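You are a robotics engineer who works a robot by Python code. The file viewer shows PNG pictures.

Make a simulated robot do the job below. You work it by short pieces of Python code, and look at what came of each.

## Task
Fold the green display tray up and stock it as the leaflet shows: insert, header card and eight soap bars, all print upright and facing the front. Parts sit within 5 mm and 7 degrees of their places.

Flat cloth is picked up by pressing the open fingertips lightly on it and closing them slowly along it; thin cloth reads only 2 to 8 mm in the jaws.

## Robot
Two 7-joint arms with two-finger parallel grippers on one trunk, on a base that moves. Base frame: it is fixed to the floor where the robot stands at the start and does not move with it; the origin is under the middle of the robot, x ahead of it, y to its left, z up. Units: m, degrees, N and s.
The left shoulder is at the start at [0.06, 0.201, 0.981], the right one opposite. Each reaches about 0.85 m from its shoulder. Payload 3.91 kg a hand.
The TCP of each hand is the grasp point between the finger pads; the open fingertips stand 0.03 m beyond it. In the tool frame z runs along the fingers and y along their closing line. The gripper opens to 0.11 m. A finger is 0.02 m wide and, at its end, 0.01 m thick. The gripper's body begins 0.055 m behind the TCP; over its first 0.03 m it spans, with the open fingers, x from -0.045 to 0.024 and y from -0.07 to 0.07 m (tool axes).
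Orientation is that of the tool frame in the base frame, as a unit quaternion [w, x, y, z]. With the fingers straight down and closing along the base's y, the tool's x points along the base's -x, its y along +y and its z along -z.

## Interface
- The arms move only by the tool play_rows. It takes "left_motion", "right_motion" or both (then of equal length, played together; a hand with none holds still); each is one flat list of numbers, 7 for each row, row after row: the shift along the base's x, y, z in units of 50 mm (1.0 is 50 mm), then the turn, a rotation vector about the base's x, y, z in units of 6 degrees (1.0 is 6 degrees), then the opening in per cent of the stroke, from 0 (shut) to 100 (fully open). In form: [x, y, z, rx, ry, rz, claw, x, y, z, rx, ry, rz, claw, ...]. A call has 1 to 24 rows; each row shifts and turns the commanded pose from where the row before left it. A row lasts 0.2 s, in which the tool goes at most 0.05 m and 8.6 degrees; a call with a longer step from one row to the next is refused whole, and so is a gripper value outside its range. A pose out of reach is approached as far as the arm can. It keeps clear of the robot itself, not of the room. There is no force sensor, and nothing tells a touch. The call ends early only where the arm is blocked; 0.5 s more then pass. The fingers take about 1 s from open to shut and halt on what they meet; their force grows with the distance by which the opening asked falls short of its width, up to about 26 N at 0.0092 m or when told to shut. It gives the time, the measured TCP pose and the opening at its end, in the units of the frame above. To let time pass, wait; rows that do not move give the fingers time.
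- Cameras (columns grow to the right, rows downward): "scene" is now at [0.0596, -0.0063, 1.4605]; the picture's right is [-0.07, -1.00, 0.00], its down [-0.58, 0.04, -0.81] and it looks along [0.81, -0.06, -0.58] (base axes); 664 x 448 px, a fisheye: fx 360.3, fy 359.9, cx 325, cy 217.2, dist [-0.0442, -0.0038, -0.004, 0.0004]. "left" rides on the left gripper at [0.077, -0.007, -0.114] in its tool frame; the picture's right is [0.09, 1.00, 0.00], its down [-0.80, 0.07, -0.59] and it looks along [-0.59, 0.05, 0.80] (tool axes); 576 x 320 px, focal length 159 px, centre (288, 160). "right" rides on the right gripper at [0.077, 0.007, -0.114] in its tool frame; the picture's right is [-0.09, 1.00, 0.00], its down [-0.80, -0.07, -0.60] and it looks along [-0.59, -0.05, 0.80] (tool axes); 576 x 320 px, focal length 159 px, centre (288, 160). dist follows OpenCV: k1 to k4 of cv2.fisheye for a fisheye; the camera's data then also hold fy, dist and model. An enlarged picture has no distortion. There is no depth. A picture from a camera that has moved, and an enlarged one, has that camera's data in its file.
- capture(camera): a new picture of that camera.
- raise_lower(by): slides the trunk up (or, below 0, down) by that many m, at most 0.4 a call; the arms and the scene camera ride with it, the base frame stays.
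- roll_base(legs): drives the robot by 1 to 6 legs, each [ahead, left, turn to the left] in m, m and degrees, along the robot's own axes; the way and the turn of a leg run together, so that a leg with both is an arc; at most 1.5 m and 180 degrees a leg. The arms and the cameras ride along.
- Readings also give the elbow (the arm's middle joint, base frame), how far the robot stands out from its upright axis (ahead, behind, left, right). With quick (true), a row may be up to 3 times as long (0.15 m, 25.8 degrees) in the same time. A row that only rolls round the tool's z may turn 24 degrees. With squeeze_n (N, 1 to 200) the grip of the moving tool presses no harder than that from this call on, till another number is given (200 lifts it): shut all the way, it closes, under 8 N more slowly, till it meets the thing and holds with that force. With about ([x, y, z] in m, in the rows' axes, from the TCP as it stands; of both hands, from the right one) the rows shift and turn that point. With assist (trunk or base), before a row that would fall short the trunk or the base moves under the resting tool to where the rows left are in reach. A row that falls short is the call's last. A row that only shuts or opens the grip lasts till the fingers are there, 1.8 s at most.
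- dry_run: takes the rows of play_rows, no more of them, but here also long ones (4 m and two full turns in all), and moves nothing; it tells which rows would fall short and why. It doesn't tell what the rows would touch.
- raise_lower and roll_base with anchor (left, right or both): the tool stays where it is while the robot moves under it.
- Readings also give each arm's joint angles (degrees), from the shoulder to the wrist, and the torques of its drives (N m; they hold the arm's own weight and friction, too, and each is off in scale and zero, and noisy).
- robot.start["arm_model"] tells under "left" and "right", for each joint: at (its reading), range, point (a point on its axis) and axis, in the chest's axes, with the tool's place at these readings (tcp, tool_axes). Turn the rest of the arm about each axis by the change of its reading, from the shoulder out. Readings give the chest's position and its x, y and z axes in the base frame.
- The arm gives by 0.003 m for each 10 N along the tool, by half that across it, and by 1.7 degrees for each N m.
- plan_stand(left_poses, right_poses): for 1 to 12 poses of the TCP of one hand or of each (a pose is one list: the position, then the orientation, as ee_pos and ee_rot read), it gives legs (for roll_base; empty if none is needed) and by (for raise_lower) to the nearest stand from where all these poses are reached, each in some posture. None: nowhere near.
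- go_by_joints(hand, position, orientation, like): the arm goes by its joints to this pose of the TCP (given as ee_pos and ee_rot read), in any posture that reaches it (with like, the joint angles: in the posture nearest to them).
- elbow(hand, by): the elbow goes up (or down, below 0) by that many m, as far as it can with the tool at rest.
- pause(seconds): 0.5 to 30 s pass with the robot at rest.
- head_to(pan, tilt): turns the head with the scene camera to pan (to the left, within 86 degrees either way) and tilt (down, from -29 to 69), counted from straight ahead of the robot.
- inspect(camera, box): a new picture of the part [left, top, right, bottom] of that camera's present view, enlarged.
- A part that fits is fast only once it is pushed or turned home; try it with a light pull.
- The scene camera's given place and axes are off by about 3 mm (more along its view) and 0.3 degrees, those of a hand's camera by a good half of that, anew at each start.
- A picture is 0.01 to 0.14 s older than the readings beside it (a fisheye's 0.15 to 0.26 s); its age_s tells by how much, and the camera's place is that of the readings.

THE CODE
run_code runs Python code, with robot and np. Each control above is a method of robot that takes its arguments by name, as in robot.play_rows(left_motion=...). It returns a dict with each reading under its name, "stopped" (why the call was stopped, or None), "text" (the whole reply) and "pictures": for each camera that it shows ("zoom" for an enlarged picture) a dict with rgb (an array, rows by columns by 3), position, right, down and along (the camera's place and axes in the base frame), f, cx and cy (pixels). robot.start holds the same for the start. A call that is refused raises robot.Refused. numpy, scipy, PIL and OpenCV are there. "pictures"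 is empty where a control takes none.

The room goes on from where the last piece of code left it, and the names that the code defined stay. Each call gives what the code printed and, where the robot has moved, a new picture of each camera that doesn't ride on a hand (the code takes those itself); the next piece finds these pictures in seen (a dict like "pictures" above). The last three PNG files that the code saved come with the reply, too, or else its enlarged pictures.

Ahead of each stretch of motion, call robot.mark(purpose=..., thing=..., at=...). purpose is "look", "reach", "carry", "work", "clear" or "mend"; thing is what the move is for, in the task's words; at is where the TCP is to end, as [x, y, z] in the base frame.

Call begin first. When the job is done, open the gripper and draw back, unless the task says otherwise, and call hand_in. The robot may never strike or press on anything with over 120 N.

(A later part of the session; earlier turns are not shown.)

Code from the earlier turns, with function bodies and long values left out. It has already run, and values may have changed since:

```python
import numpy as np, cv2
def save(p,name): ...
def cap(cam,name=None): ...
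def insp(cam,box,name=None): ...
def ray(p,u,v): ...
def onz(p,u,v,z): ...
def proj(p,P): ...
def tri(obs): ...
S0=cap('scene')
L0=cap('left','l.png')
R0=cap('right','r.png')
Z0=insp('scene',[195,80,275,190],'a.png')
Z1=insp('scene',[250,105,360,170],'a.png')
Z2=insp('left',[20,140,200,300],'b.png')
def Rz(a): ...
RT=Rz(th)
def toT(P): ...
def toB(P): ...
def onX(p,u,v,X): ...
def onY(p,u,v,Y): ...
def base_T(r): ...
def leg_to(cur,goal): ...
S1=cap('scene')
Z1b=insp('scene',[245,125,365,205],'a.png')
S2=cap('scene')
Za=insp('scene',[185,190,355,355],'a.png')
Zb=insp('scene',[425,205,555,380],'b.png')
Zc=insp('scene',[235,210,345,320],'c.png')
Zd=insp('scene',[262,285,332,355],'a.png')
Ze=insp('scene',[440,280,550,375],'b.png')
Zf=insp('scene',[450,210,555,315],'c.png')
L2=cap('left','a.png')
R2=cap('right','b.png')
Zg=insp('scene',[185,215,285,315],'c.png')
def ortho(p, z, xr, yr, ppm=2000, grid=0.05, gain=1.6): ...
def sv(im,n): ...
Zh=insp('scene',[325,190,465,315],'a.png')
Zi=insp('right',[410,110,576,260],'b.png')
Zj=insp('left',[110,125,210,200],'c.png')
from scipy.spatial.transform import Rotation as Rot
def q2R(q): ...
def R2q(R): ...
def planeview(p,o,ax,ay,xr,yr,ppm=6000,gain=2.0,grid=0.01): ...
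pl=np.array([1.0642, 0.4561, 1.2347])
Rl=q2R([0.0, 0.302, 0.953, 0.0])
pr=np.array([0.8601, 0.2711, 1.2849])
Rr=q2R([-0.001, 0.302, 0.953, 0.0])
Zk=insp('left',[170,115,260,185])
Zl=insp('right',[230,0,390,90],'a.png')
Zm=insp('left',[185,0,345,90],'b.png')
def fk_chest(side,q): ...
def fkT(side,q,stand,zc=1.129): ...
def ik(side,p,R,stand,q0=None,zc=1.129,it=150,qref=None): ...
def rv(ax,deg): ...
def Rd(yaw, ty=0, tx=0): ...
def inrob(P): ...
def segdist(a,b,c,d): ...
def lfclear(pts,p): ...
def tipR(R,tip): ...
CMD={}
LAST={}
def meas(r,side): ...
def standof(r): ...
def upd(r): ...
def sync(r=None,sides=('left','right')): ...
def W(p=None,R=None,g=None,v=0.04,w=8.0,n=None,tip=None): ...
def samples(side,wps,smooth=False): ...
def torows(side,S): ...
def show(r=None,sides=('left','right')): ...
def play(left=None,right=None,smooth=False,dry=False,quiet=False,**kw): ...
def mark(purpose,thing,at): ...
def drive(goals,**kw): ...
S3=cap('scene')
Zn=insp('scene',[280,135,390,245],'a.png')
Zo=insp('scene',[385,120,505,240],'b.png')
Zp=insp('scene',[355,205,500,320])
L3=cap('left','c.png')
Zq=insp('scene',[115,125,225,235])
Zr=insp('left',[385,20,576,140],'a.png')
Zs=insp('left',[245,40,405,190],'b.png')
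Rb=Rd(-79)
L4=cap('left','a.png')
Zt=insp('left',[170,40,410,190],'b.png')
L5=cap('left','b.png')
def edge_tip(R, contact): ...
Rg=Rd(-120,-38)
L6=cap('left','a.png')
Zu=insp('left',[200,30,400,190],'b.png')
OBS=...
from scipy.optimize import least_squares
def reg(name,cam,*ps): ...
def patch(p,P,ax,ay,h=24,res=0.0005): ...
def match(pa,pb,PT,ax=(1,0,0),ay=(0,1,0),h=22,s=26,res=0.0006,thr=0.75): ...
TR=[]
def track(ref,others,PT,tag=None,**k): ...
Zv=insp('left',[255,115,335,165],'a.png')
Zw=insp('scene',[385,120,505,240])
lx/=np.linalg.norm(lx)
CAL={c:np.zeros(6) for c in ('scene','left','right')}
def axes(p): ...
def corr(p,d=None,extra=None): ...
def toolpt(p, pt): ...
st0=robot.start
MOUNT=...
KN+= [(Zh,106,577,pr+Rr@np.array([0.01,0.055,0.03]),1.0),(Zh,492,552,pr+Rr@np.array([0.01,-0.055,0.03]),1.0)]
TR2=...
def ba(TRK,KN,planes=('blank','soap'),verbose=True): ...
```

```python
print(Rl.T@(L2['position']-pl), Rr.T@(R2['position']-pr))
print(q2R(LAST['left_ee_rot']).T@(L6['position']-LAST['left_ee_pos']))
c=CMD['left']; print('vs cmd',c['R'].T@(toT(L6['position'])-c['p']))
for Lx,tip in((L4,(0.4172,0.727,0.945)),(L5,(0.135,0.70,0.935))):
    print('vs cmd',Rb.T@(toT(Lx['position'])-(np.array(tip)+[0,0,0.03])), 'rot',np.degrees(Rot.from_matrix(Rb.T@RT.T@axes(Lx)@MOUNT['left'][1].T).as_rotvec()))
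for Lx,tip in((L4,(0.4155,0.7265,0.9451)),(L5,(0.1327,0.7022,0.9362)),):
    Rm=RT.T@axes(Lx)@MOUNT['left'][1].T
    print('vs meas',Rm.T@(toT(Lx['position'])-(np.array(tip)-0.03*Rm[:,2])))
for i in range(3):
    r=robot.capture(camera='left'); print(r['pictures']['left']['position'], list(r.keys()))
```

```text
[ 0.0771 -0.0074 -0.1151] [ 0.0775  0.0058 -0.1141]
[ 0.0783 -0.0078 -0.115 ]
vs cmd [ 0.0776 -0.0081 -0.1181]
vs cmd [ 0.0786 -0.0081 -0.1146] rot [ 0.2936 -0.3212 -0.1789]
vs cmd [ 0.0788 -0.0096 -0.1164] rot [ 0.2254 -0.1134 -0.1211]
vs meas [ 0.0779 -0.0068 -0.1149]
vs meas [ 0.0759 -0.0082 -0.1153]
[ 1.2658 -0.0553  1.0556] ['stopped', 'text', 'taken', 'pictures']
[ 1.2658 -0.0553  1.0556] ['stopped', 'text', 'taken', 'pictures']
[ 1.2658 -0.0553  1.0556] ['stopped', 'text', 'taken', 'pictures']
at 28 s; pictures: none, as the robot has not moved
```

```python
def mk(r_,d_,a_):
    U,_,Vt=np.linalg.svd(np.array([r_,d_,a_]).T); return U@Vt
Ml=mk([0.0875,0.9962,0.0],[-0.8003,0.0703,-0.5955],[-0.5933,0.0521,0.8033])
Mr=mk([-0.0875,0.9962,0.0],[-0.8003,-0.0703,-0.5955],[-0.5933,-0.0521,0.8033])
MOUNT={'left':(np.array([0.0774,-0.0069,-0.1145]),Ml),'right':(np.array([0.0774,0.0067,-0.1140]),Mr)}
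KN[0]=(Zv,157,83,toolpt(Zv,(0.01,-0.01485,0.03)),0.15); KN[1]=(Zv,358,100,toolpt(Zv,(0.01,0.01485,0.03)),0.15)
for i,x in((2,0.01),(3,-0.01)): KN[i]=(*KN[i][:3],toolpt(Zk,(x,-0.055,0.03)),0.2)
C,Sx,X=ba(TR2,KN)
CAL.update(C)
zb=np.mean([toT(P)[2] for (t,o),P in zip(TR2,X) if t=='blank']); print(zb)
sv(ortho(corr(Z1b),zb,(0.28,0.66),(0.80,1.42),ppm=1800,gain=2),'a.png')
T0=np.array(LAST['left_joint torques'])
mark('work','green display tray (flat blank): press and slide it out',edge_tip(Rg,(0.432,0.895,0.857))-0.03*Rg[:,2])
play(left=[W(tip=edge_tip(Rg,(0.434,0.897,0.868)),v=0.01),W(tip=edge_tip(Rg,(0.434,0.897,zb-0.002)),v=0.004)])
print(T0,LAST['left_joint torques'])
insp('left',[240,95,350,165],'b.png')
```

```text
cost 56.09594162582843 315
scene [1.1 0.2 3.3] [-0.29  0.07  0.16]
left [-0.9 -1.4  1.7] [ 0.02 -0.11  0.06]
right [ 0.4 -0.3  0.7] [0.01 0.12 0.05]
blank [0.859  0.859  0.8589 0.859  0.8587 0.8585 0.8585 0.8595 0.8591 0.8591
 0.8592 0.8592 0.859 ]
soap [0.896  0.8961 0.8961 0.8961]
tab [0.8583]
x [0.8603]
board [0.862]
0.85898816093242
left tip [0.4374 0.9036 0.8695] err mm [-0.5 -0.3  6.3] deg [ 0.  -0.1  0.3] w 0.0296 q [ 39  53 -23  64 -47  29 -96] elb [0.14 0.7  1.26]
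[ -3.64 -17.59   0.2   -4.1   -0.19  -0.07  -0.07] [-3.78, -13.41, 0.63, -2.85, 0.09, -0.36, 0.07]
at 29 s; pictures: scene, a.png, b.png
```

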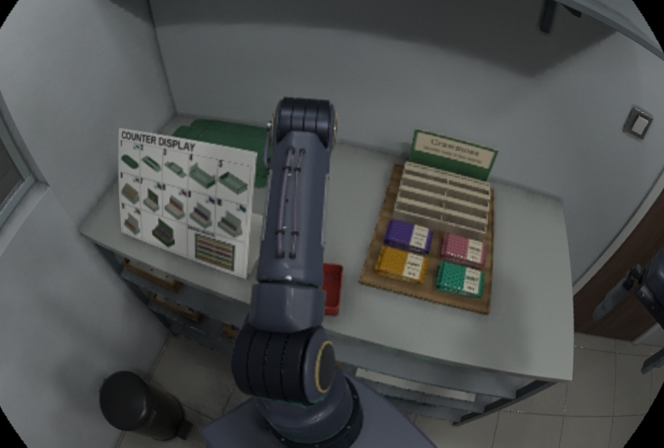

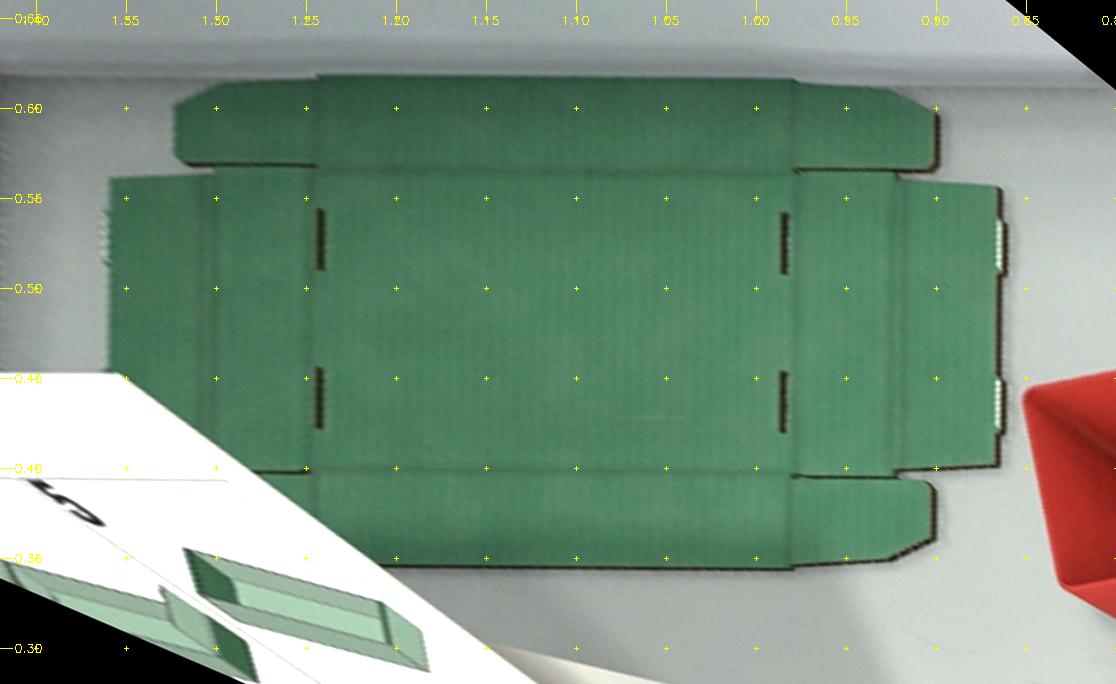

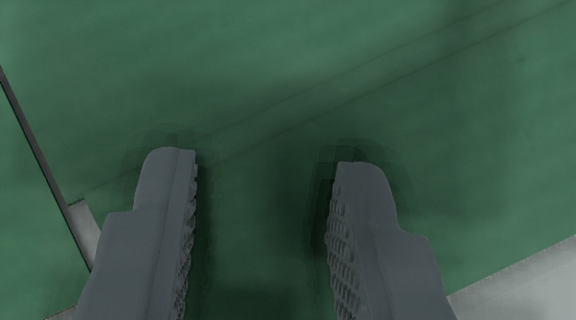

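```python
zc_=zb-0.002
c0=np.array([0.434,0.897,zc_]); c1=c0+[-0.074,-0.262,0]
S=[]; N=14
for i in range(1,N+1):
    s=i/N; s=0.5*s+0.5*(3*s*s-2*s**3)
    R=Rd(-120,-38+36*s); c=c0+(c1-c0)*s
    S.append((edge_tip(R,c)-0.03*R[:,2],R,0.03))
mark('work','green display tray (flat blank): slide it out from behind the leaflet',S[-1][0])
play(left=S,dry=True)
play(left=S); print(LAST['left_joint torques'])
L7=cap('left','a.png')
```

```text
14 rows: every row is in reach
left tip [0.3645 0.647  0.8608] err mm [-0.5  3.4  3.5] deg [-0.   0.  -0.2] w 0.0298 q [  36   47    2   74  -26   49 -106] elb [0.12 0.69 1.3 ]
[-6.02, -13.22, 3.25, -2.02, 0.65, 0.1, 0.1]
at 32 s; pictures: scene, a.png
```

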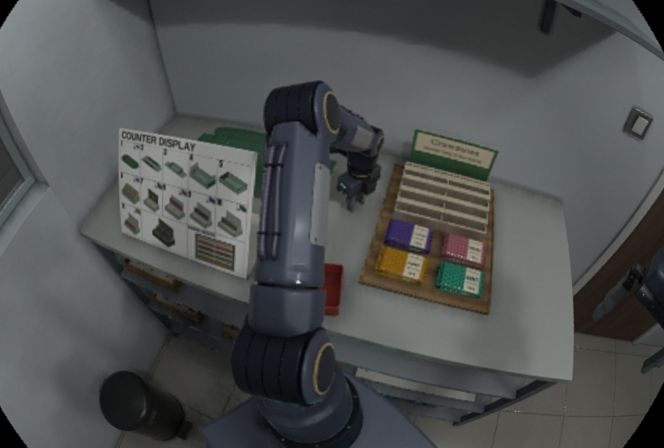

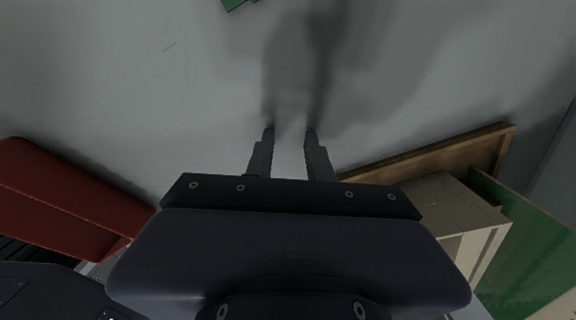

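```python
_shot=[100]
def cap(cam,name=None):
    p=robot.capture(camera=cam)['pictures'][cam]; p['cam']=cam; p['shot']=cam[0]+str(LAST.get('time_s'))
    if name: save(p,name)
    return p
def insp(cam,box,name=None,gain=1.0):
    p=robot.inspect(camera=cam,box=[int(b) for b in box])['pictures']['zoom']; p['cam']=cam; p['shot']=cam[0]+str(LAST.get('time_s'))
    if name: sv(np.clip(p['rgb']*float(gain),0,255).astype(np.uint8),name)
    return p
def PZ(p,u,v,z): return toT(onz(corr(p),u,v,z))
def TRI(obs):
    X,e=tri([(corr(p),u,v) for p,u,v in obs]); return toT(X),e
ZT=0.8605; ZB=0.863
Za1=insp('scene',[190,100,380,220],'a.png',1.4)
Za2=insp('left',[190,0,300,50],'b.png',1.4)
print(PZ(L7,228,12,ZB))
sv(ortho(corr(Za1),ZB,(0.24,0.66),(0.6,1.35),ppm=1200,gain=2),'c.png')
```

```text
Traceback (most recent call last):
  File "code29", line 17, in <module>
    print(PZ(L7,228,12,ZB))
          ~~^^^^^^^^^^^^^^
  File "code29", line 11, in PZ
    def PZ(p,u,v,z): return toT(onz(corr(p),u,v,z))
                                    ~~~~^^^
  File "code25", line 5, in corr
    d=CAL[p['cam']] if d is None else d
          ~^^^^^^^
KeyError: 'cam'
at 32 s; pictures: a.png, b.png
```

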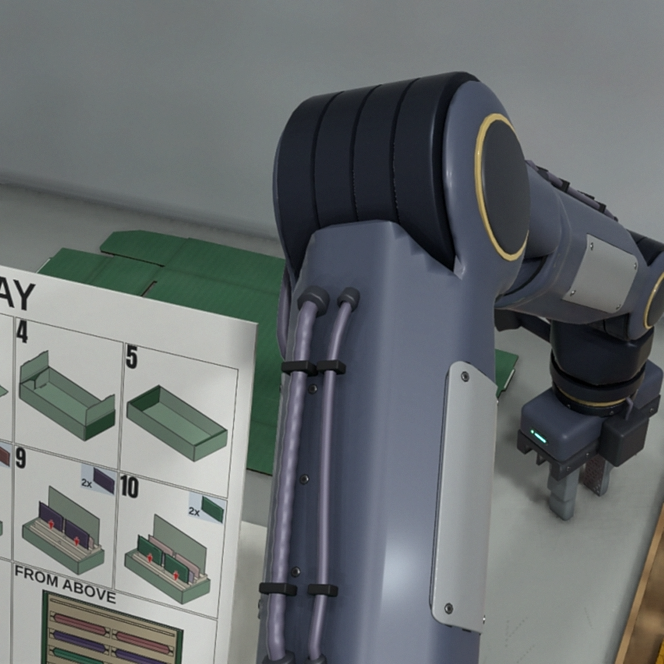

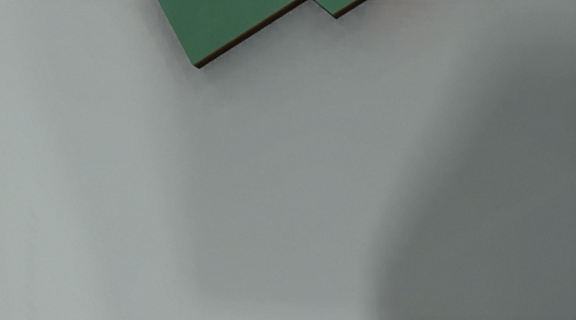

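```python
print(PZ(Za2,197,65,ZB),PZ(Za2,300,0,ZB))
sv(ortho(corr(Za1),ZB,(0.24,0.66),(0.6,1.35),ppm=1200,gain=2),'c.png')
insp('left',[218,0,248,18],'b.png',1.5);
```

```text
[0.3666 0.7476 0.863 ] [0.3817 0.747  0.863 ]
at 32 s; pictures: c.png, b.png
```

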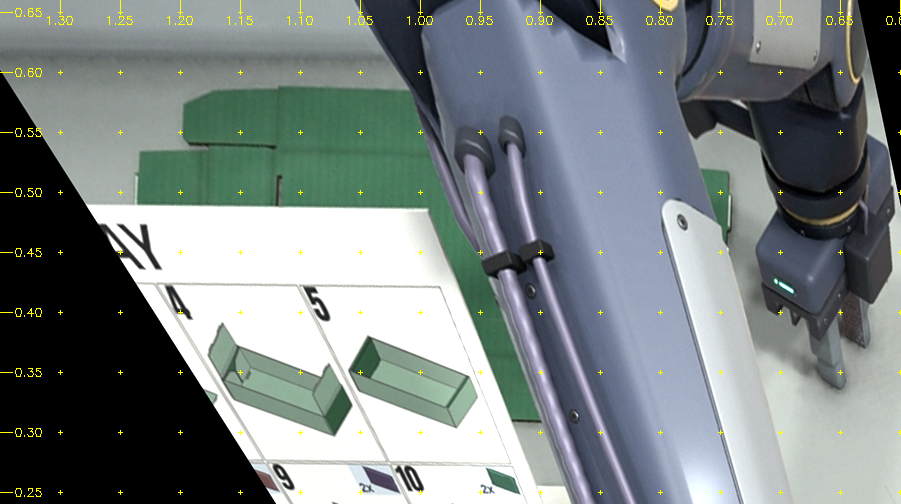

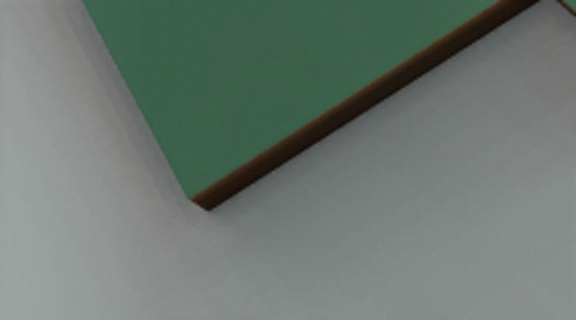

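```python
top=PZ(insp('left',[218,0,248,18]),191,199,ZB); Zx=insp('left',[218,0,248,18])
o,d=ray(corr(Zx),208,210); o=toT(o); d=d@RT
t=((top[:2]-o[:2])@d[:2])/(d[:2]@d[:2]); print('thickness',top[2]-(o+t*d)[2])
R=Rd(-92)
c0=np.array([0.415,0.805,0.857])
mark('mend','green display tray (flat blank): press on it again',c0+[0,0,0.03])
play(left=[W(tip=(0.37,0.66,0.885),v=0.025,g=0.055),W(tip=(0.41,0.795,0.885),R=R),W(tip=(c0[0],c0[1],0.868),v=0.012),W(tip=c0,v=0.005)],smooth=True)
print(LAST['left_joint torques'])
L8=cap('left','a.png')
mark('work','green display tray (flat blank): slide it out from behind the leaflet',c0+[-0.04,-0.145,0.03])
play(left=[W(tip=c0+[-0.002,-0.006,0],n=1),W(tip=c0+[-0.018,-0.06,0],v=0.012)])
print(LAST['left_joint torques'])
L9=cap('left','b.png')
```

```text
thickness 0.002285635197074809
left tip [0.413  0.8057 0.8628] err mm [-2.1  0.8  5.8] deg [-0.1 -0.1  0.1] w 0.0545 q [  51   56    1   45  -15   64 -104] elb [0.14 0.75 1.24]
[-3.14, -13.57, 1.36, -2.36, 0.06, -0.14, -0.03]
left tip [0.3963 0.7477 0.8628] err mm [-0.7  2.6  5.8] deg [0.1 0.1 0.3] w 0.0545 q [ 45  51   0  58 -16  58 -96] elb [0.13 0.73 1.27]
[-5.62, -11.78, 2.96, -0.89, 0.86, -0.06, 0.07]
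at 36 s; pictures: scene, a.png, b.png
```

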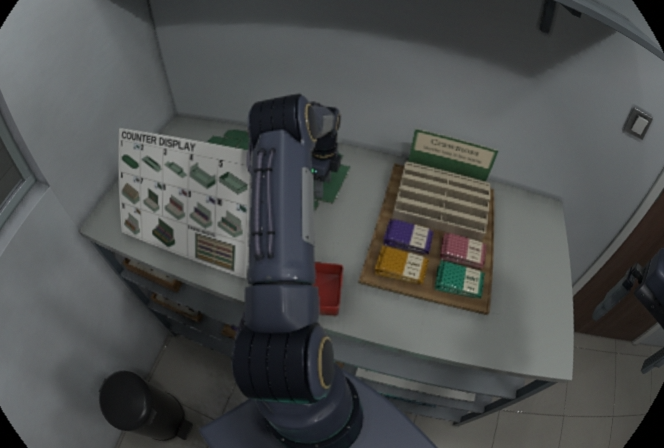

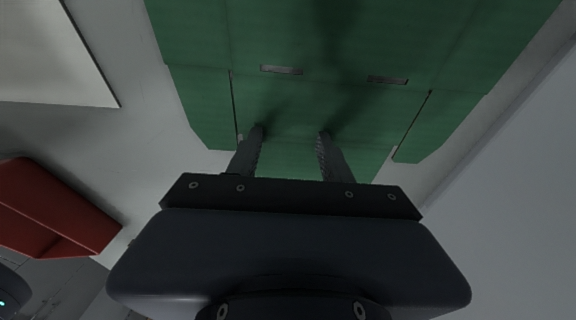

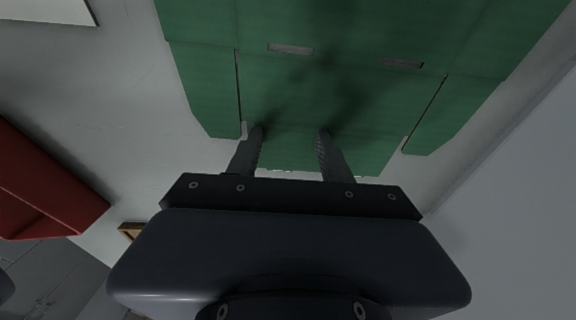

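```python
for L_,pts in ((L8,[(261,67),(408,81),(164,64),(119,107)]),(L9,[(268,47),(423,64),(165,40),(97,26)])):
    print([np.round(PZ(L_,u,v,ZB)[:2],4) for u,v in pts])
c1=CMD['left']['p']-[0,0,0.03]
play(left=[W(tip=c1+[-0.030,-0.112,0],v=0.014)])
print(LAST['left_joint torques'])
L10=cap('left','a.png')
sv(ortho(corr(L10),ZB,(0.24,0.56),(0.58,0.80),ppm=2500,gain=2,grid=0.02),'b.png')
```

```text
[array([0.3868, 0.8665]), array([0.5058, 0.8628]), array([0.3124, 0.8647]), array([0.2587, 0.8288])]
[array([0.377, 0.822]), array([0.4959, 0.8178]), array([0.3038, 0.822 ]), array([0.2605, 0.8272])]
left tip [0.3655 0.6363 0.8628] err mm [-1.5  3.1  5.8] deg [ 0.3 -0.1  0.1] w 0.0545 q [ 33  47  -3  72 -19  50 -82] elb [0.13 0.68 1.3 ]
[-5.63, -8.77, 3.38, -0.29, 0.9, -0.32, 0.13]
at 38 s; pictures: scene, a.png, b.png
```

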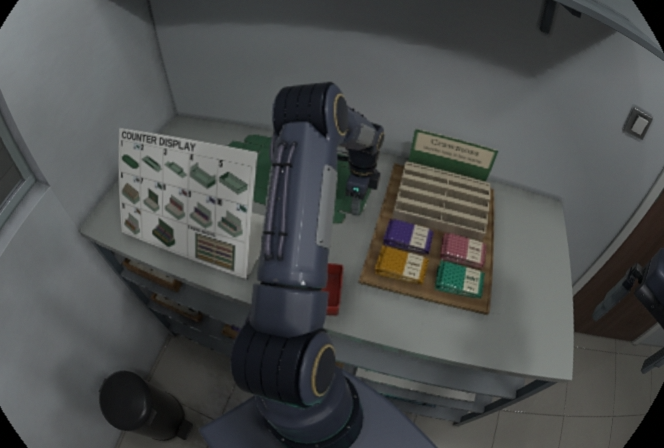

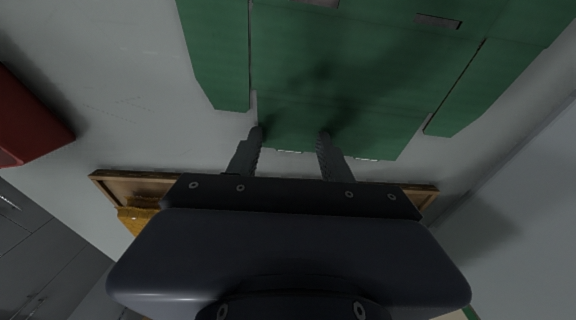

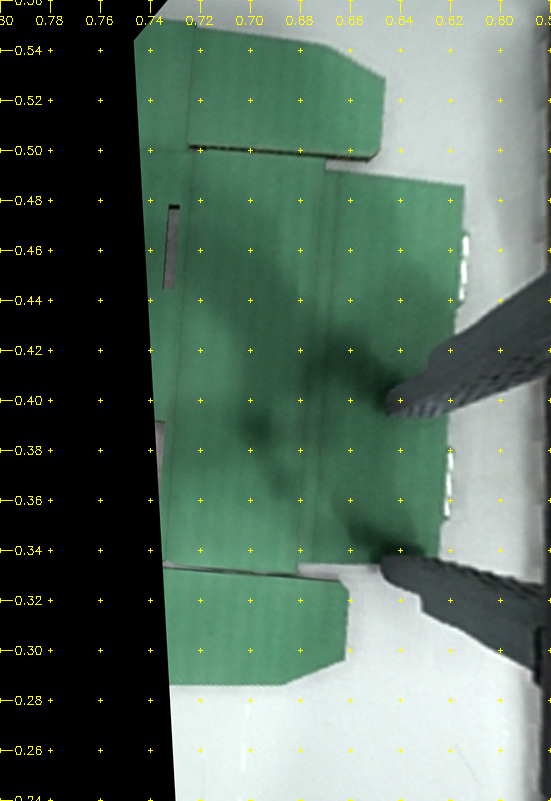

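```python
al=3.7; nb=np.array([np.cos(np.radians(al)),-np.sin(np.radians(al)),0]); eb=np.array([-nb[1],nb[0],0])
E0=np.array([0.282,0.739,0])+0.036*eb   # point on the wall's free edge
w0=0.102
R=Rd(-90-al,0,-0.6)
ctr=E0+nb*(w0/2-0.004)
mark('reach','green display tray: near long wall',ctr+[0,0,0.89])
play(left=[W(tip=(0.36,0.655,0.885),v=0.025,g=w0),W(tip=ctr+[0,-0.005,0.882],R=R,v=0.035),W(tip=ctr+[0,0,0.870],v=0.012)],smooth=True)
L11=cap('left','a.png'); Zy=insp('left',[170,40,410,175])
sv(ortho(corr(Zy),ZB,(0.25,0.42),(0.72,0.88),ppm=4000,gain=2,grid=0.01),'b.png')
print(LAST['left_joint torques'])
```

```text
left tip [0.3291 0.7712 0.8698] err mm [-2.  -0.7 -0.2] deg [0.1 0.3 0.3] w 0.1018 q [  50   40   -1   78  -16   48 -100] elb [0.09 0.75 1.32]
[-4.0, -16.91, 2.02, -3.03, 0.04, -0.13, 0.04]
at 40 s; pictures: scene, a.png, b.png
```

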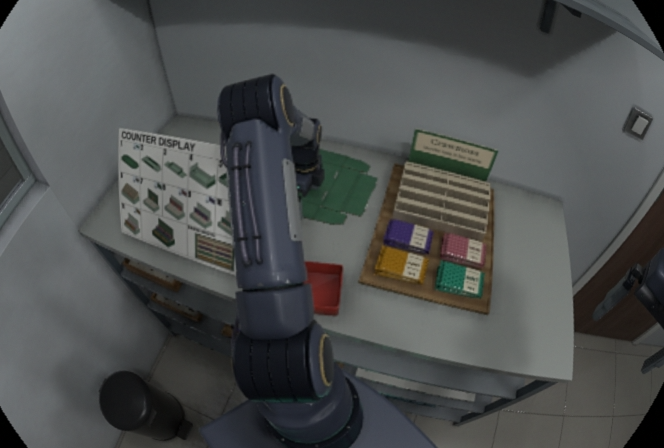

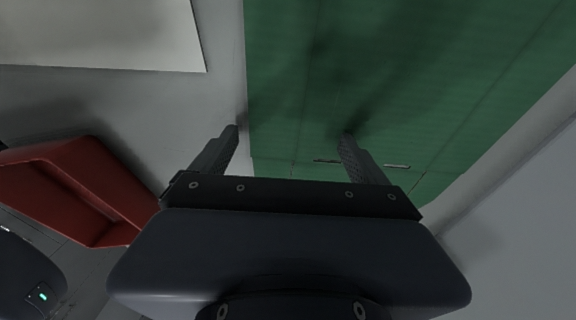

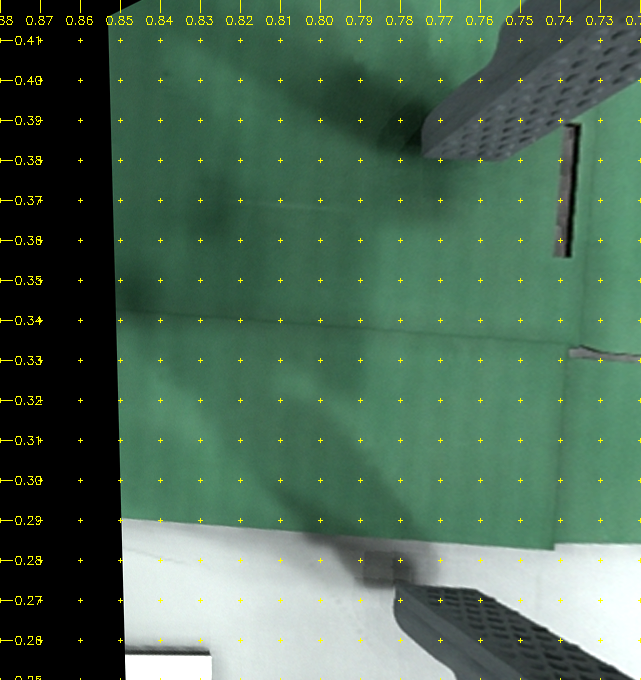

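```python
ctr2=ctr+nb*0.003
mark('work','green display tray: fold the near long wall up',ctr2+[0,0,0.888])
play(left=[W(tip=ctr2+[0,0,0.8577],v=0.005)],quiet=True)
print(LAST['left_joint torques'])
play(left=[W(g=0.0,n=1)],squeeze_n=7)
print(LAST['left_joint torques'])
L12=cap('left'); Zy=insp('left',[200,90,380,175],'a.png',1.6); insp('left',[220,110,270,140],'b.png',1.6);
```

```text
[-3.11, -12.74, 2.03, -2.31, 0.06, -0.63, 0.07]
left tip [0.3335 0.7699 0.8612] err mm [-1.2 -1.8  3.5] deg [-0.  -0.8  0.3] w 0.0952 q [  50   41    0   77  -17   46 -100] elb [0.1  0.75 1.31]
[-3.08, -12.14, 1.92, -2.3, 0.19, -0.15, 0.04]
at 47 s; pictures: scene, a.png, b.png
```

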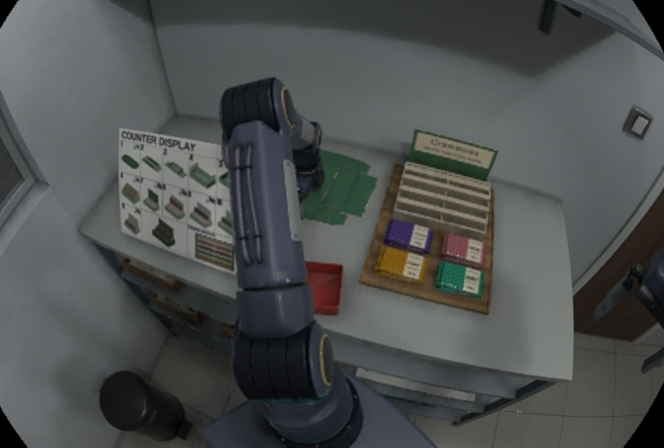

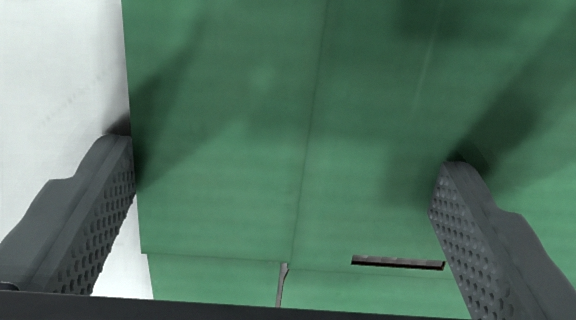

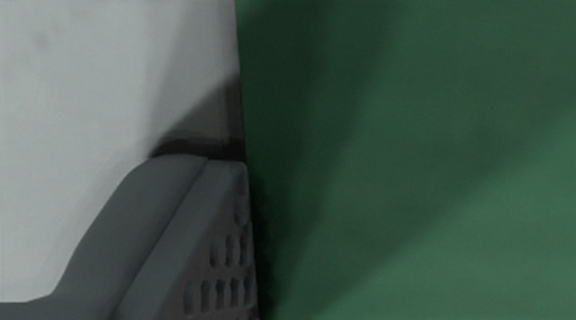

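```python
def fl_geom(theta,L,w0,r=0.004):
    ac=w0-L+0.006; phi=0
    for _ in range(5):
        t=np.radians(theta); vx=L*np.cos(t)+ac+r*phi; vz=L*np.sin(t)-0.001-r
        w=np.sqrt(vx*vx+vz*vz-0.003**2)-0.006; phi=np.arctan2(vz,vx)+np.arctan2(0.003,w+0.006)
    return w,np.degrees(phi)
FL=dict(L=0.0517,w0=0.0952,p0=CMD['left']['p'].copy(),R0=CMD['left']['R'].copy(),n=nb,sg=1)
def fl_pose(F,theta,dz=0.0):
    w,phi=fl_geom(theta,F['L'],F['w0']); w_,phi0=fl_geom(0,F['L'],F['w0']); phi-=phi0; sg=F['sg']
    cA=F['p0']+F['R0']@np.array([0,sg*(F['w0']/2+0.006),0.026])+F['n']*0.004*np.radians(phi)+[0,0,dz]
    R=F['R0']@rv([1,0,0],sg*phi)
    return cA-R@np.array([0,sg*(w/2+0.006),0.026]),R,0.0
for t in (0,15,30,45,60,75,90): print(t,np.round(fl_geom(t,0.0517,0.0952),4),fl_pose(FL,t)[0])
play(left=[fl_pose(FL,t) for t in np.arange(5,91,5)],dry=True)
play(left=[fl_pose(FL,t) for t in (3,7,12,18,24,30)],squeeze_n=7)
print(LAST['left_joint torques'])
L13=cap('left','a.png'); Zy=insp('left',[200,90,380,175],'b.png',1.6)
```

```text
0 [ 0.0952 -1.1327] [0.3339 0.7717 0.8877]
15 [0.0942 6.5108] [0.3388 0.7714 0.8946]
30 [ 0.0915 14.1091] [0.3453 0.771  0.9005]
45 [ 0.087  21.6645] [0.3533 0.7705 0.905 ]
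60 [ 0.081  29.1771] [0.3623 0.7699 0.9079]
75 [ 0.0733 36.6439] [0.3721 0.7693 0.9088]
90 [ 0.0643 44.0579] [0.3819 0.7686 0.9075]
18 rows: left hand would fall short: row 14, 17, 18 (row 14: joint 6 at its end (1 is at the shoulder); short by 0.003 m and 2.0 degrees; no clear posture reaches the last pose from here; it does with the base 0.071 m ahead and 0.071 to the left; with assist the robot looks for a place from which the rows are in reach)
left tip [0.3369 0.7723 0.875 ] err mm [-1.1  1.   3.6] deg [-0.4 -0.5  0.1] w 0.0768 q [  47   50   -2   57  -17   72 -100] elb [0.13 0.73 1.27]
[-2.91, -15.62, 1.14, -2.38, -0.13, 0.53, 0.05]
at 51 s; pictures: scene, a.png, b.png
```

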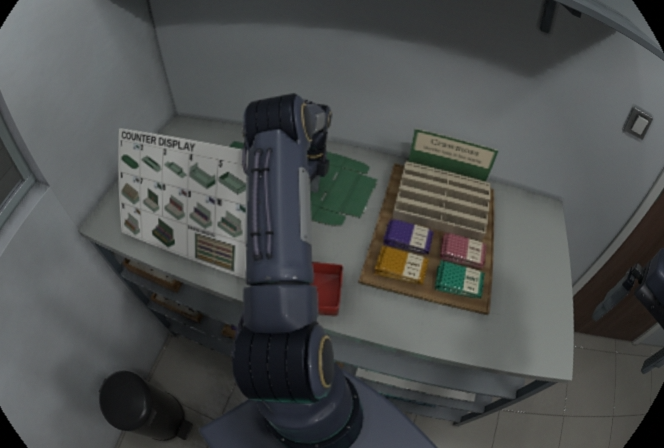

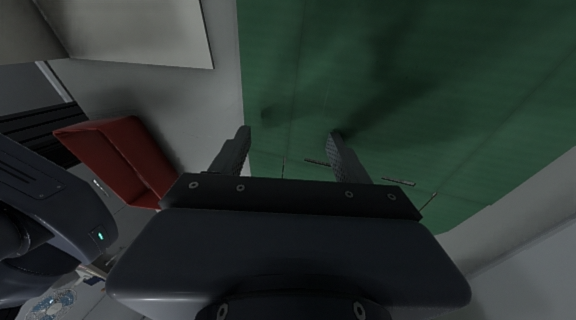

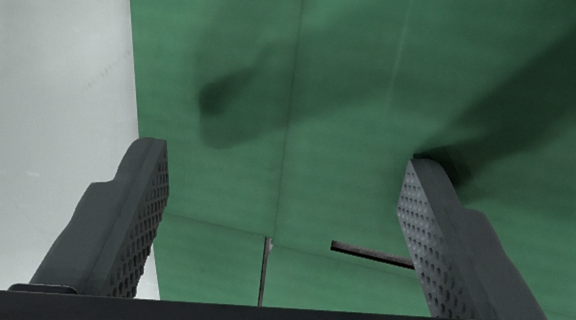

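```python
L14=cap('left'); insp('left',[200,90,380,175],'b.png',1.6)
r=robot.dry_run(left_motion=[0,0,0.01,0,0,0,0]); print(r['text'])
sv(ortho(corr(L14),ZB,(0.25,0.45),(0.70,0.88),ppm=3000,gain=2,grid=0.01),'a.png')
print(LAST['text'])
```

```text
every row is in reach
time_s: 51.0
left_ee_pos: [1.1376, -0.048, 0.9041]
left_ee_rot: [-0.119, 0.967, 0.223, -0.031]
left_grip_width: 0.0768
left_joint angles: [47.0, 50.3, -1.8, 57.0, -16.7, 72.3, -100.4]
left_joint torques: [-2.91, -15.62, 1.14, -2.38, -0.13, 0.53, 0.05]
left_elbow: [0.9963, 0.1173, 1.2652]
right_ee_pos: [0.4227, 0.0432, 1.2845]
right_ee_rot: [-0.001, 0.735, 0.678, 0.0]
right_grip_width: 0.1099
right_joint angles: [-25.0, 8.8, 11.3, 86.0, -17.9, 97.3, 35.8]
right_joint torques: [-2.66, -6.75, 2.04, -5.99, -0.02, -0.01, -0.03]
right_elbow: [0.2622, 0.3076, 1.4495]
left joints allow a turn about the tool's z of: [80.0, -300.0]
trunk travel left (down, up): [-0.573, 0.017]
robot x, y, heading: [0.5664, 0.3938, -94.5]
stands out: [0.496, 0.287, 0.713, 0.372]
chest position: [0.5658, 0.3904, 1.1298]
chest axes: [[-0.0793, -0.9969, -0.0015], [0.9969, -0.0793, -0.0009], [0.0008, -0.0016, 1.0]]
head pan, tilt: [52.0, 50.1]
at 53 s; pictures: scene, b.png, a.png
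```

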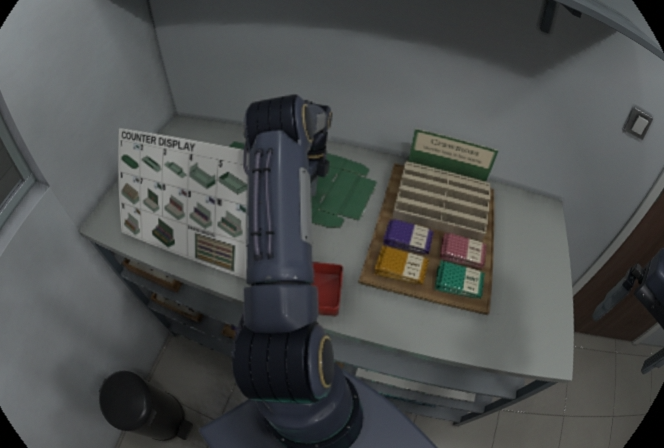

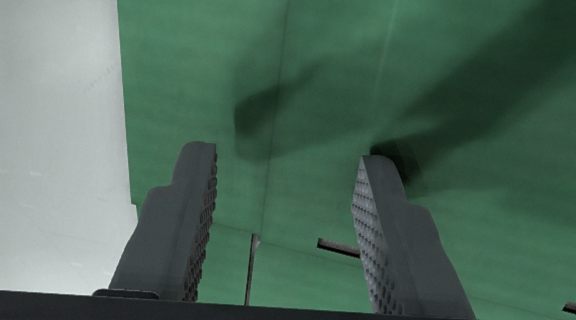

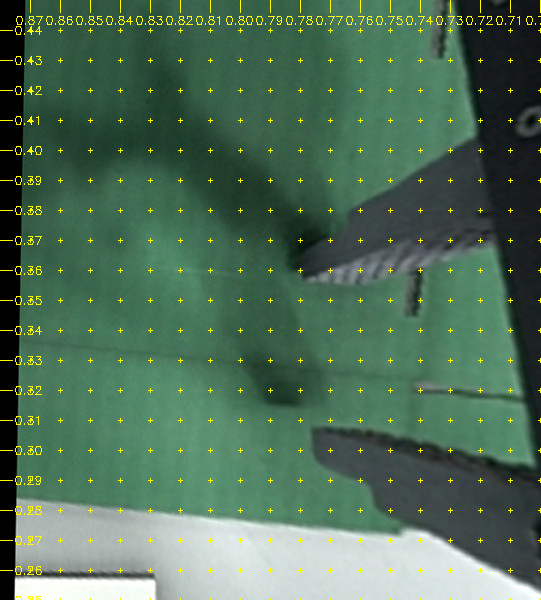

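```python
al=5.6; nb=np.array([np.cos(np.radians(al)),-np.sin(np.radians(al)),0]); eb=np.array([-nb[1],nb[0],0])
E0=np.array([0.2715,0.747,0])+0.030*eb
w0=0.104
R=Rd(-90-al,0,-0.3)
ctr=E0+nb*(w0/2-0.003)
mark('mend','green display tray: near long wall, fingers set again',ctr+[0,0,0.89])
p=CMD['left']['p']
play(left=[W(p=p+[0,0,0.012],n=1,g=0.05),W(tip=ctr+[0,0,0.88],R=R,g=w0,n=4),W(tip=ctr+[0,0,0.868],n=2)],squeeze_n=16)
L15=cap('left'); Zy=insp('left',[170,40,410,175])
sv(ortho(corr(Zy),ZB,(0.24,0.40),(0.72,0.86),ppm=3500,gain=2,grid=0.01),'b.png')
print(LAST['left_joint torques'])
```

```text
left tip [0.3216 0.7735 0.8699] err mm [-1.5  1.3  1.9] deg [0.1 0.2 0.2] w 0.1044 q [  50   39    0   79  -17   47 -101] elb [0.09 0.75 1.32]
[-3.33, -16.44, 1.95, -3.23, 0.07, 0.01, -0.01]
at 55 s; pictures: scene, b.png
```

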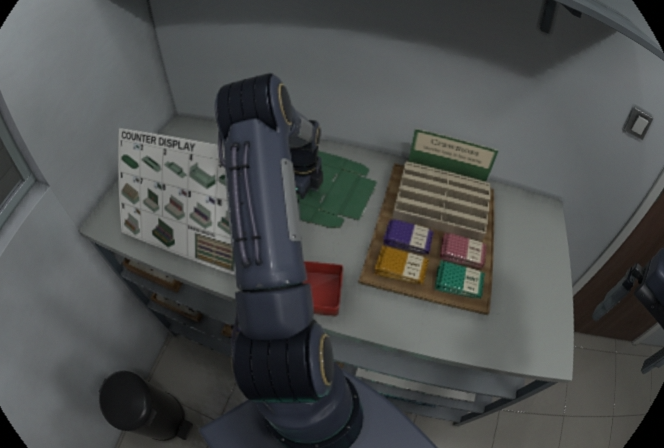

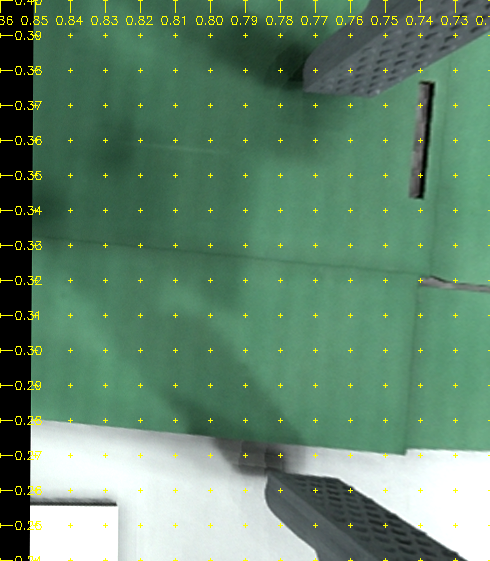

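```python
mark('work','green display tray: fold the near long wall up',ctr+[0,0,0.888])
play(left=[W(tip=ctr+[0.001,0,0.8545],v=0.006),W(g=0.0,n=1)],squeeze_n=14)
print(LAST['left_joint torques'])
Zy=insp('left',[200,90,380,175],'a.png',1.6); insp('left',[220,110,270,140],'b.png',1.6)
w0=LAST['left_grip_width']
FL=dict(L=0.0517,w0=w0,p0=CMD['left']['p'].copy(),R0=CMD['left']['R'].copy(),n=nb,sg=1)
if w0>0.085:
    play(left=[fl_pose(FL,t) for t in (2,4,6.5,9)])
    print(LAST['left_joint torques'])
    insp('left',[200,90,380,175],'c.png',1.6)
```

```text
left tip [0.323  0.7736 0.8624] err mm [-1.6  1.5  7.9] deg [-0.1 -0.9  0.2] w 0.0645 q [  51   40    0   79  -17   45 -102] elb [0.09 0.75 1.31]
[-2.45, -10.23, 1.77, -2.48, 0.1, -0.71, -0.04]
at 62 s; pictures: scene, a.png, b.png
```

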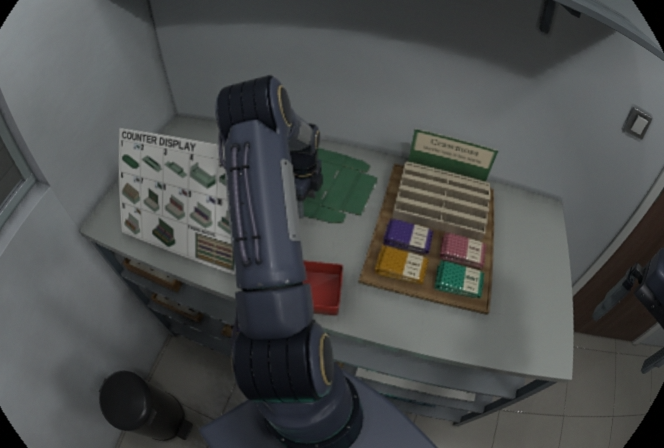

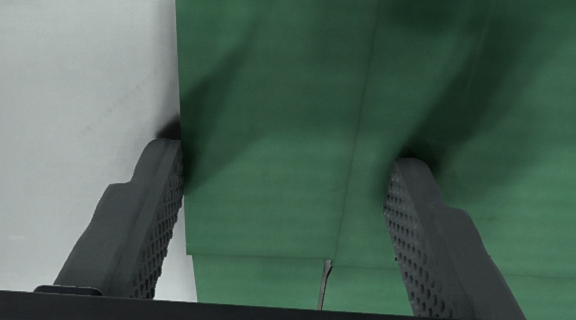

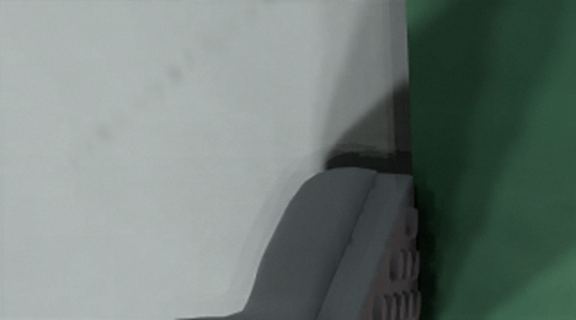

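```python
L16=cap('left','a.png'); Zy=insp('left',[200,90,380,175],'b.png',1.6)
sv(ortho(corr(L16),ZB,(0.24,0.45),(0.70,0.86),ppm=3000,gain=2,grid=0.01),'c.png')
```

```text
at 64 s; pictures: a.png, b.png, c.png
```

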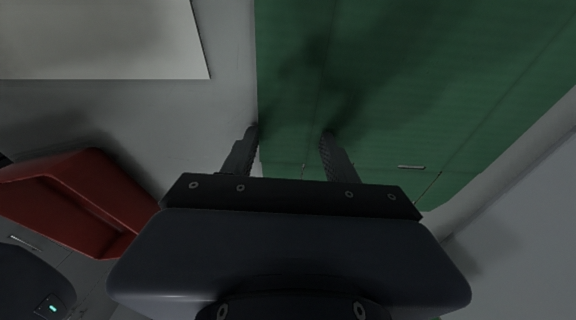

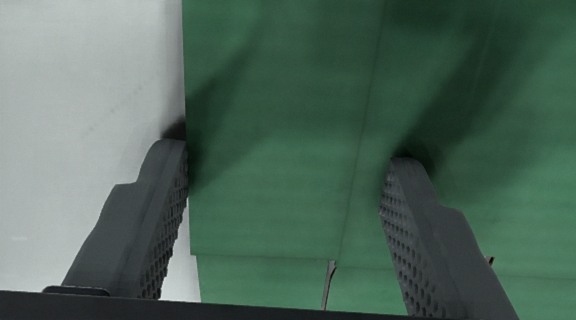

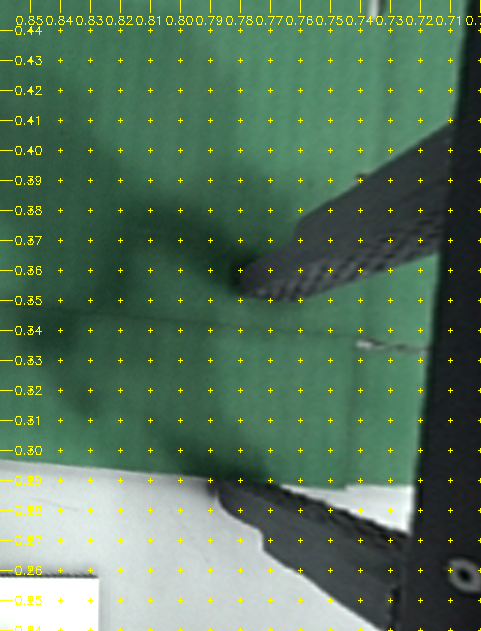

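```python
FL=dict(L=0.0517,w0=0.060,p0=CMD['left']['p'].copy(),R0=CMD['left']['R'].copy(),n=nb,sg=1)
play(left=[fl_pose(FL,t) for t in (2,4.5,7.5,11)],squeeze_n=11)
print(LAST['left_joint torques'])
insp('left',[200,90,380,175],'a.png',1.6); insp('left',[235,110,285,140],'b.png',1.6);
```

```text
left tip [0.3257 0.7714 0.8652] err mm [ 0.7 -0.7  5.3] deg [-0.  -0.5  0.1] w 0.0369 q [  48   45   -1   69  -18   59 -101] elb [0.11 0.74 1.29]
[-1.61, -13.39, 1.32, -1.59, 0.07, 0.24, -0.09]
at 68 s; pictures: scene, a.png, b.png
```

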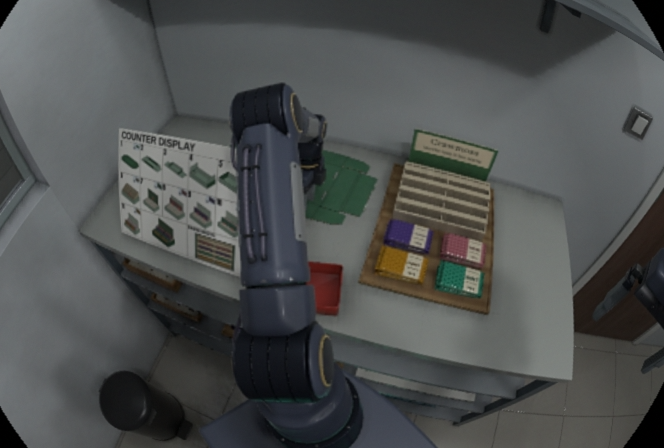

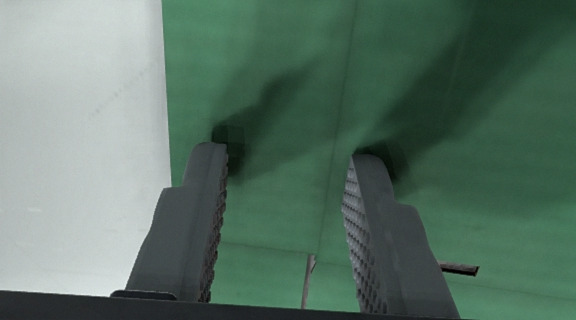

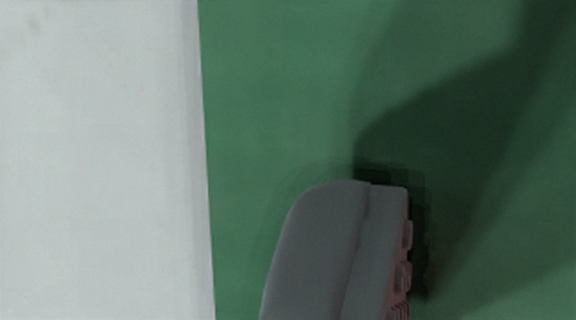

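```python
L17=cap('left','a.png')
Zy=insp('scene',[285,140,385,240],'b.png',1.5)
sv(ortho(corr(insp('left',[170,20,410,175])),ZB,(0.24,0.45),(0.70,0.88),ppm=3000,gain=2,grid=0.01),'c.png')
```

```text
at 69 s; pictures: a.png, b.png, c.png
```

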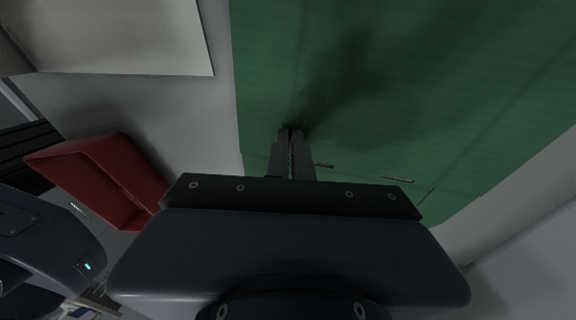

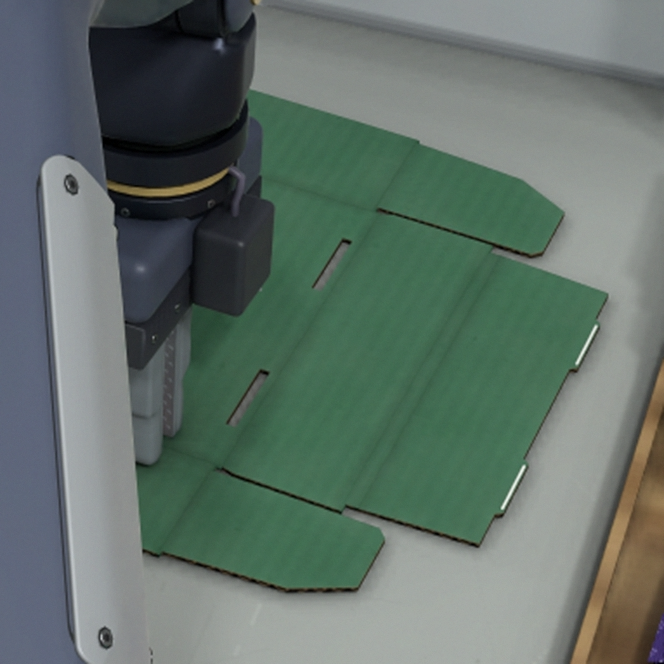

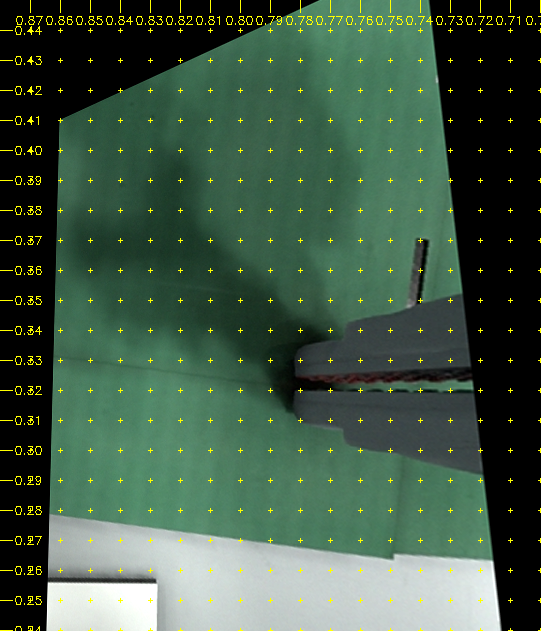

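```python
Zy=insp('scene',[285,140,385,240])
pts={k:PZ(Zy,*uv,ZB) for k,uv in dict(inn_near=(479,545),inn_far=(607,294),roll_near=(345,507),roll_far=(493,250),base_near=(219,466),base_far=(378,209)).items()}
for k,v in pts.items(): print(k,v)
print('wall end by hand cam',PZ(L17,241,154,ZB),'by scene',PZ(Zy,160,554,ZB))
off=np.array([0.264,0.7485,ZB])-PZ(Zy,160,554,ZB); print(off)
al=7.0; nb=np.array([np.cos(np.radians(al)),-np.sin(np.radians(al)),0]); eb=np.array([-nb[1],nb[0],0])
E0=(pts['inn_near']+pts['inn_far'])/2+off; E0[2]=0
w0=0.088
R=Rd(-al,0,-1.2)
ctr=E0+eb*(w0/2-0.004)
mark('mend','green display tray: roll-over flap, to get a hold on the blank',ctr+[0,0,0.89])
p=CMD['left']['p']
wp=[W(p=p+[0,0,0.02],n=1,g=0.0),W(tip=ctr+[0,0,0.89],R=R,g=w0),W(tip=ctr+[0,0,0.870],n=2)]
play(left=wp,dry=True)
play(left=wp,squeeze_n=11)
L18=cap('left','a.png'); Zy=insp('left',[170,40,410,175])
sv(ortho(corr(Zy),ZB,(0.30,0.46),(0.57,0.75),ppm=3500,gain=2,grid=0.01),'b.png')
print(LAST['left_joint torques'],LAST['time_s'])
```

```text
inn_near [0.3098 0.6261 0.863 ]
inn_far [0.4629 0.6077 0.863 ]
roll_near [0.3126 0.6824 0.863 ]
roll_far [0.4745 0.6617 0.863 ]
base_near [0.3179 0.7377 0.863 ]
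base_far [0.4846 0.7176 0.863 ]
wall end by hand cam [0.265  0.7475 0.863 ] by scene [0.2671 0.7455 0.863 ]
[-0.0031  0.003   0.    ]
15 rows: every row is in reach
left tip [0.3853 0.6604 0.8714] err mm [-2.8  0.8  1.4] deg [-0.1 -0.1 -0. ] w 0.0877 q [ 26  50 -20  66  -2  53  -9] elb [0.14 0.64 1.29]
[-4.87, -16.44, 1.1, -4.11, 0.08, -0.15, -0.01] 72.5
at 72 s; pictures: scene, a.png, b.png
```

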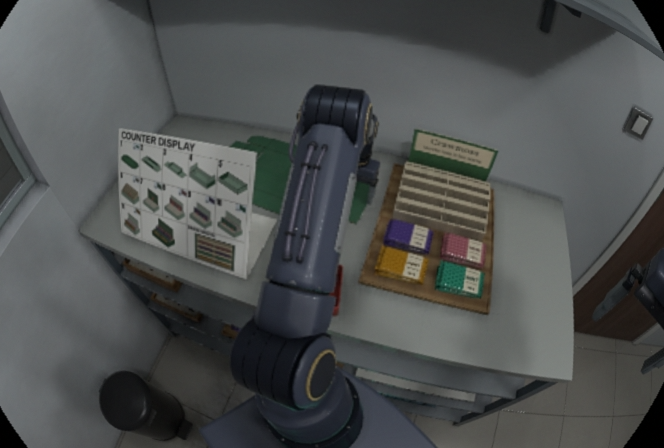

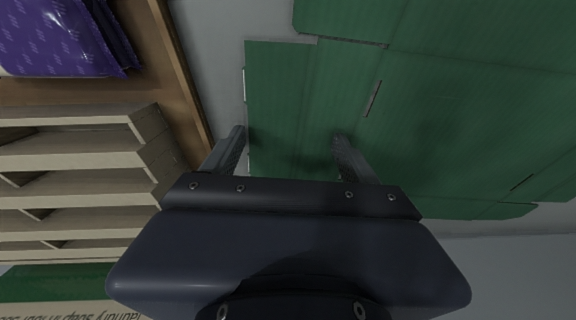

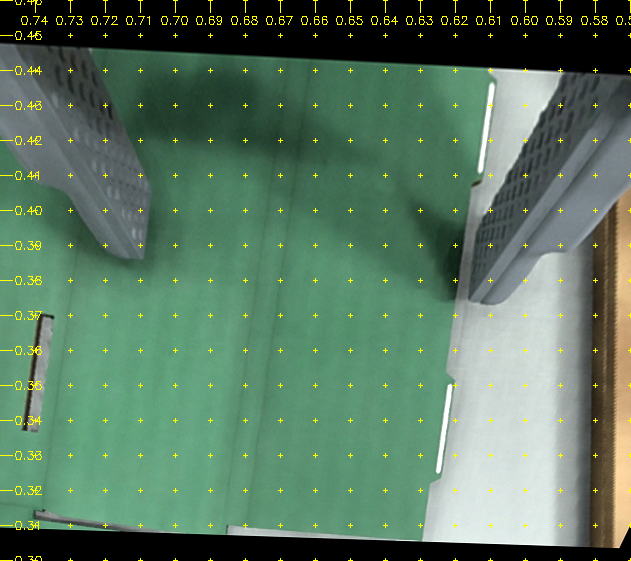

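```python
mark('work','green display tray: raise the roll-over flap',ctr+[0,0,0.888])
play(left=[W(tip=ctr-0.0012*eb+[0,0,0.8535],v=0.006),W(g=0.0,n=1)])
print(LAST['left_joint torques'],LAST['time_s'])
a=insp('left',[225,100,365,165])['rgb']; a2=insp('left',[230,115,270,140])['rgb']
w0=LAST['left_grip_width']
FL=dict(L=0.055,w0=w0,p0=CMD['left']['p'].copy(),R0=CMD['left']['R'].copy(),n=eb,sg=1)
if w0>0.068:
    play(left=[fl_pose(FL,t) for t in (2,4,6)])
    print(LAST['left_joint torques'],LAST['time_s'])
b=insp('left',[225,100,365,165])['rgb']; b2=insp('left',[230,115,270,140])['rgb']
sv(np.clip(np.vstack([np.hstack([a,a2]),np.hstack([b,b2])])*1.7,0,255).astype(np.uint8),'a.png')
```

```text
left tip [0.3873 0.6554 0.861 ] err mm [-0.7 -3.3  7.5] deg [ 0.5 -0.2 -0.3] w 0.0783 q [ 26  51 -20  66  -2  52  -8] elb [0.14 0.64 1.29]
[-1.53, -11.87, -0.1, -2.15, -0.13, -0.5, 0.03] 78.3
left tip [0.3875 0.6559 0.8642] err mm [-0.6 -2.8  7.7] deg [ 0.3 -0.1 -0. ] w 0.0781 q [ 29  51 -17  65   0  53 -12] elb [0.14 0.66 1.29]
[-1.42, -11.61, -0.16, -1.98, -0.18, -0.61, 0.0] 79.7
at 80 s; pictures: scene, a.png
```

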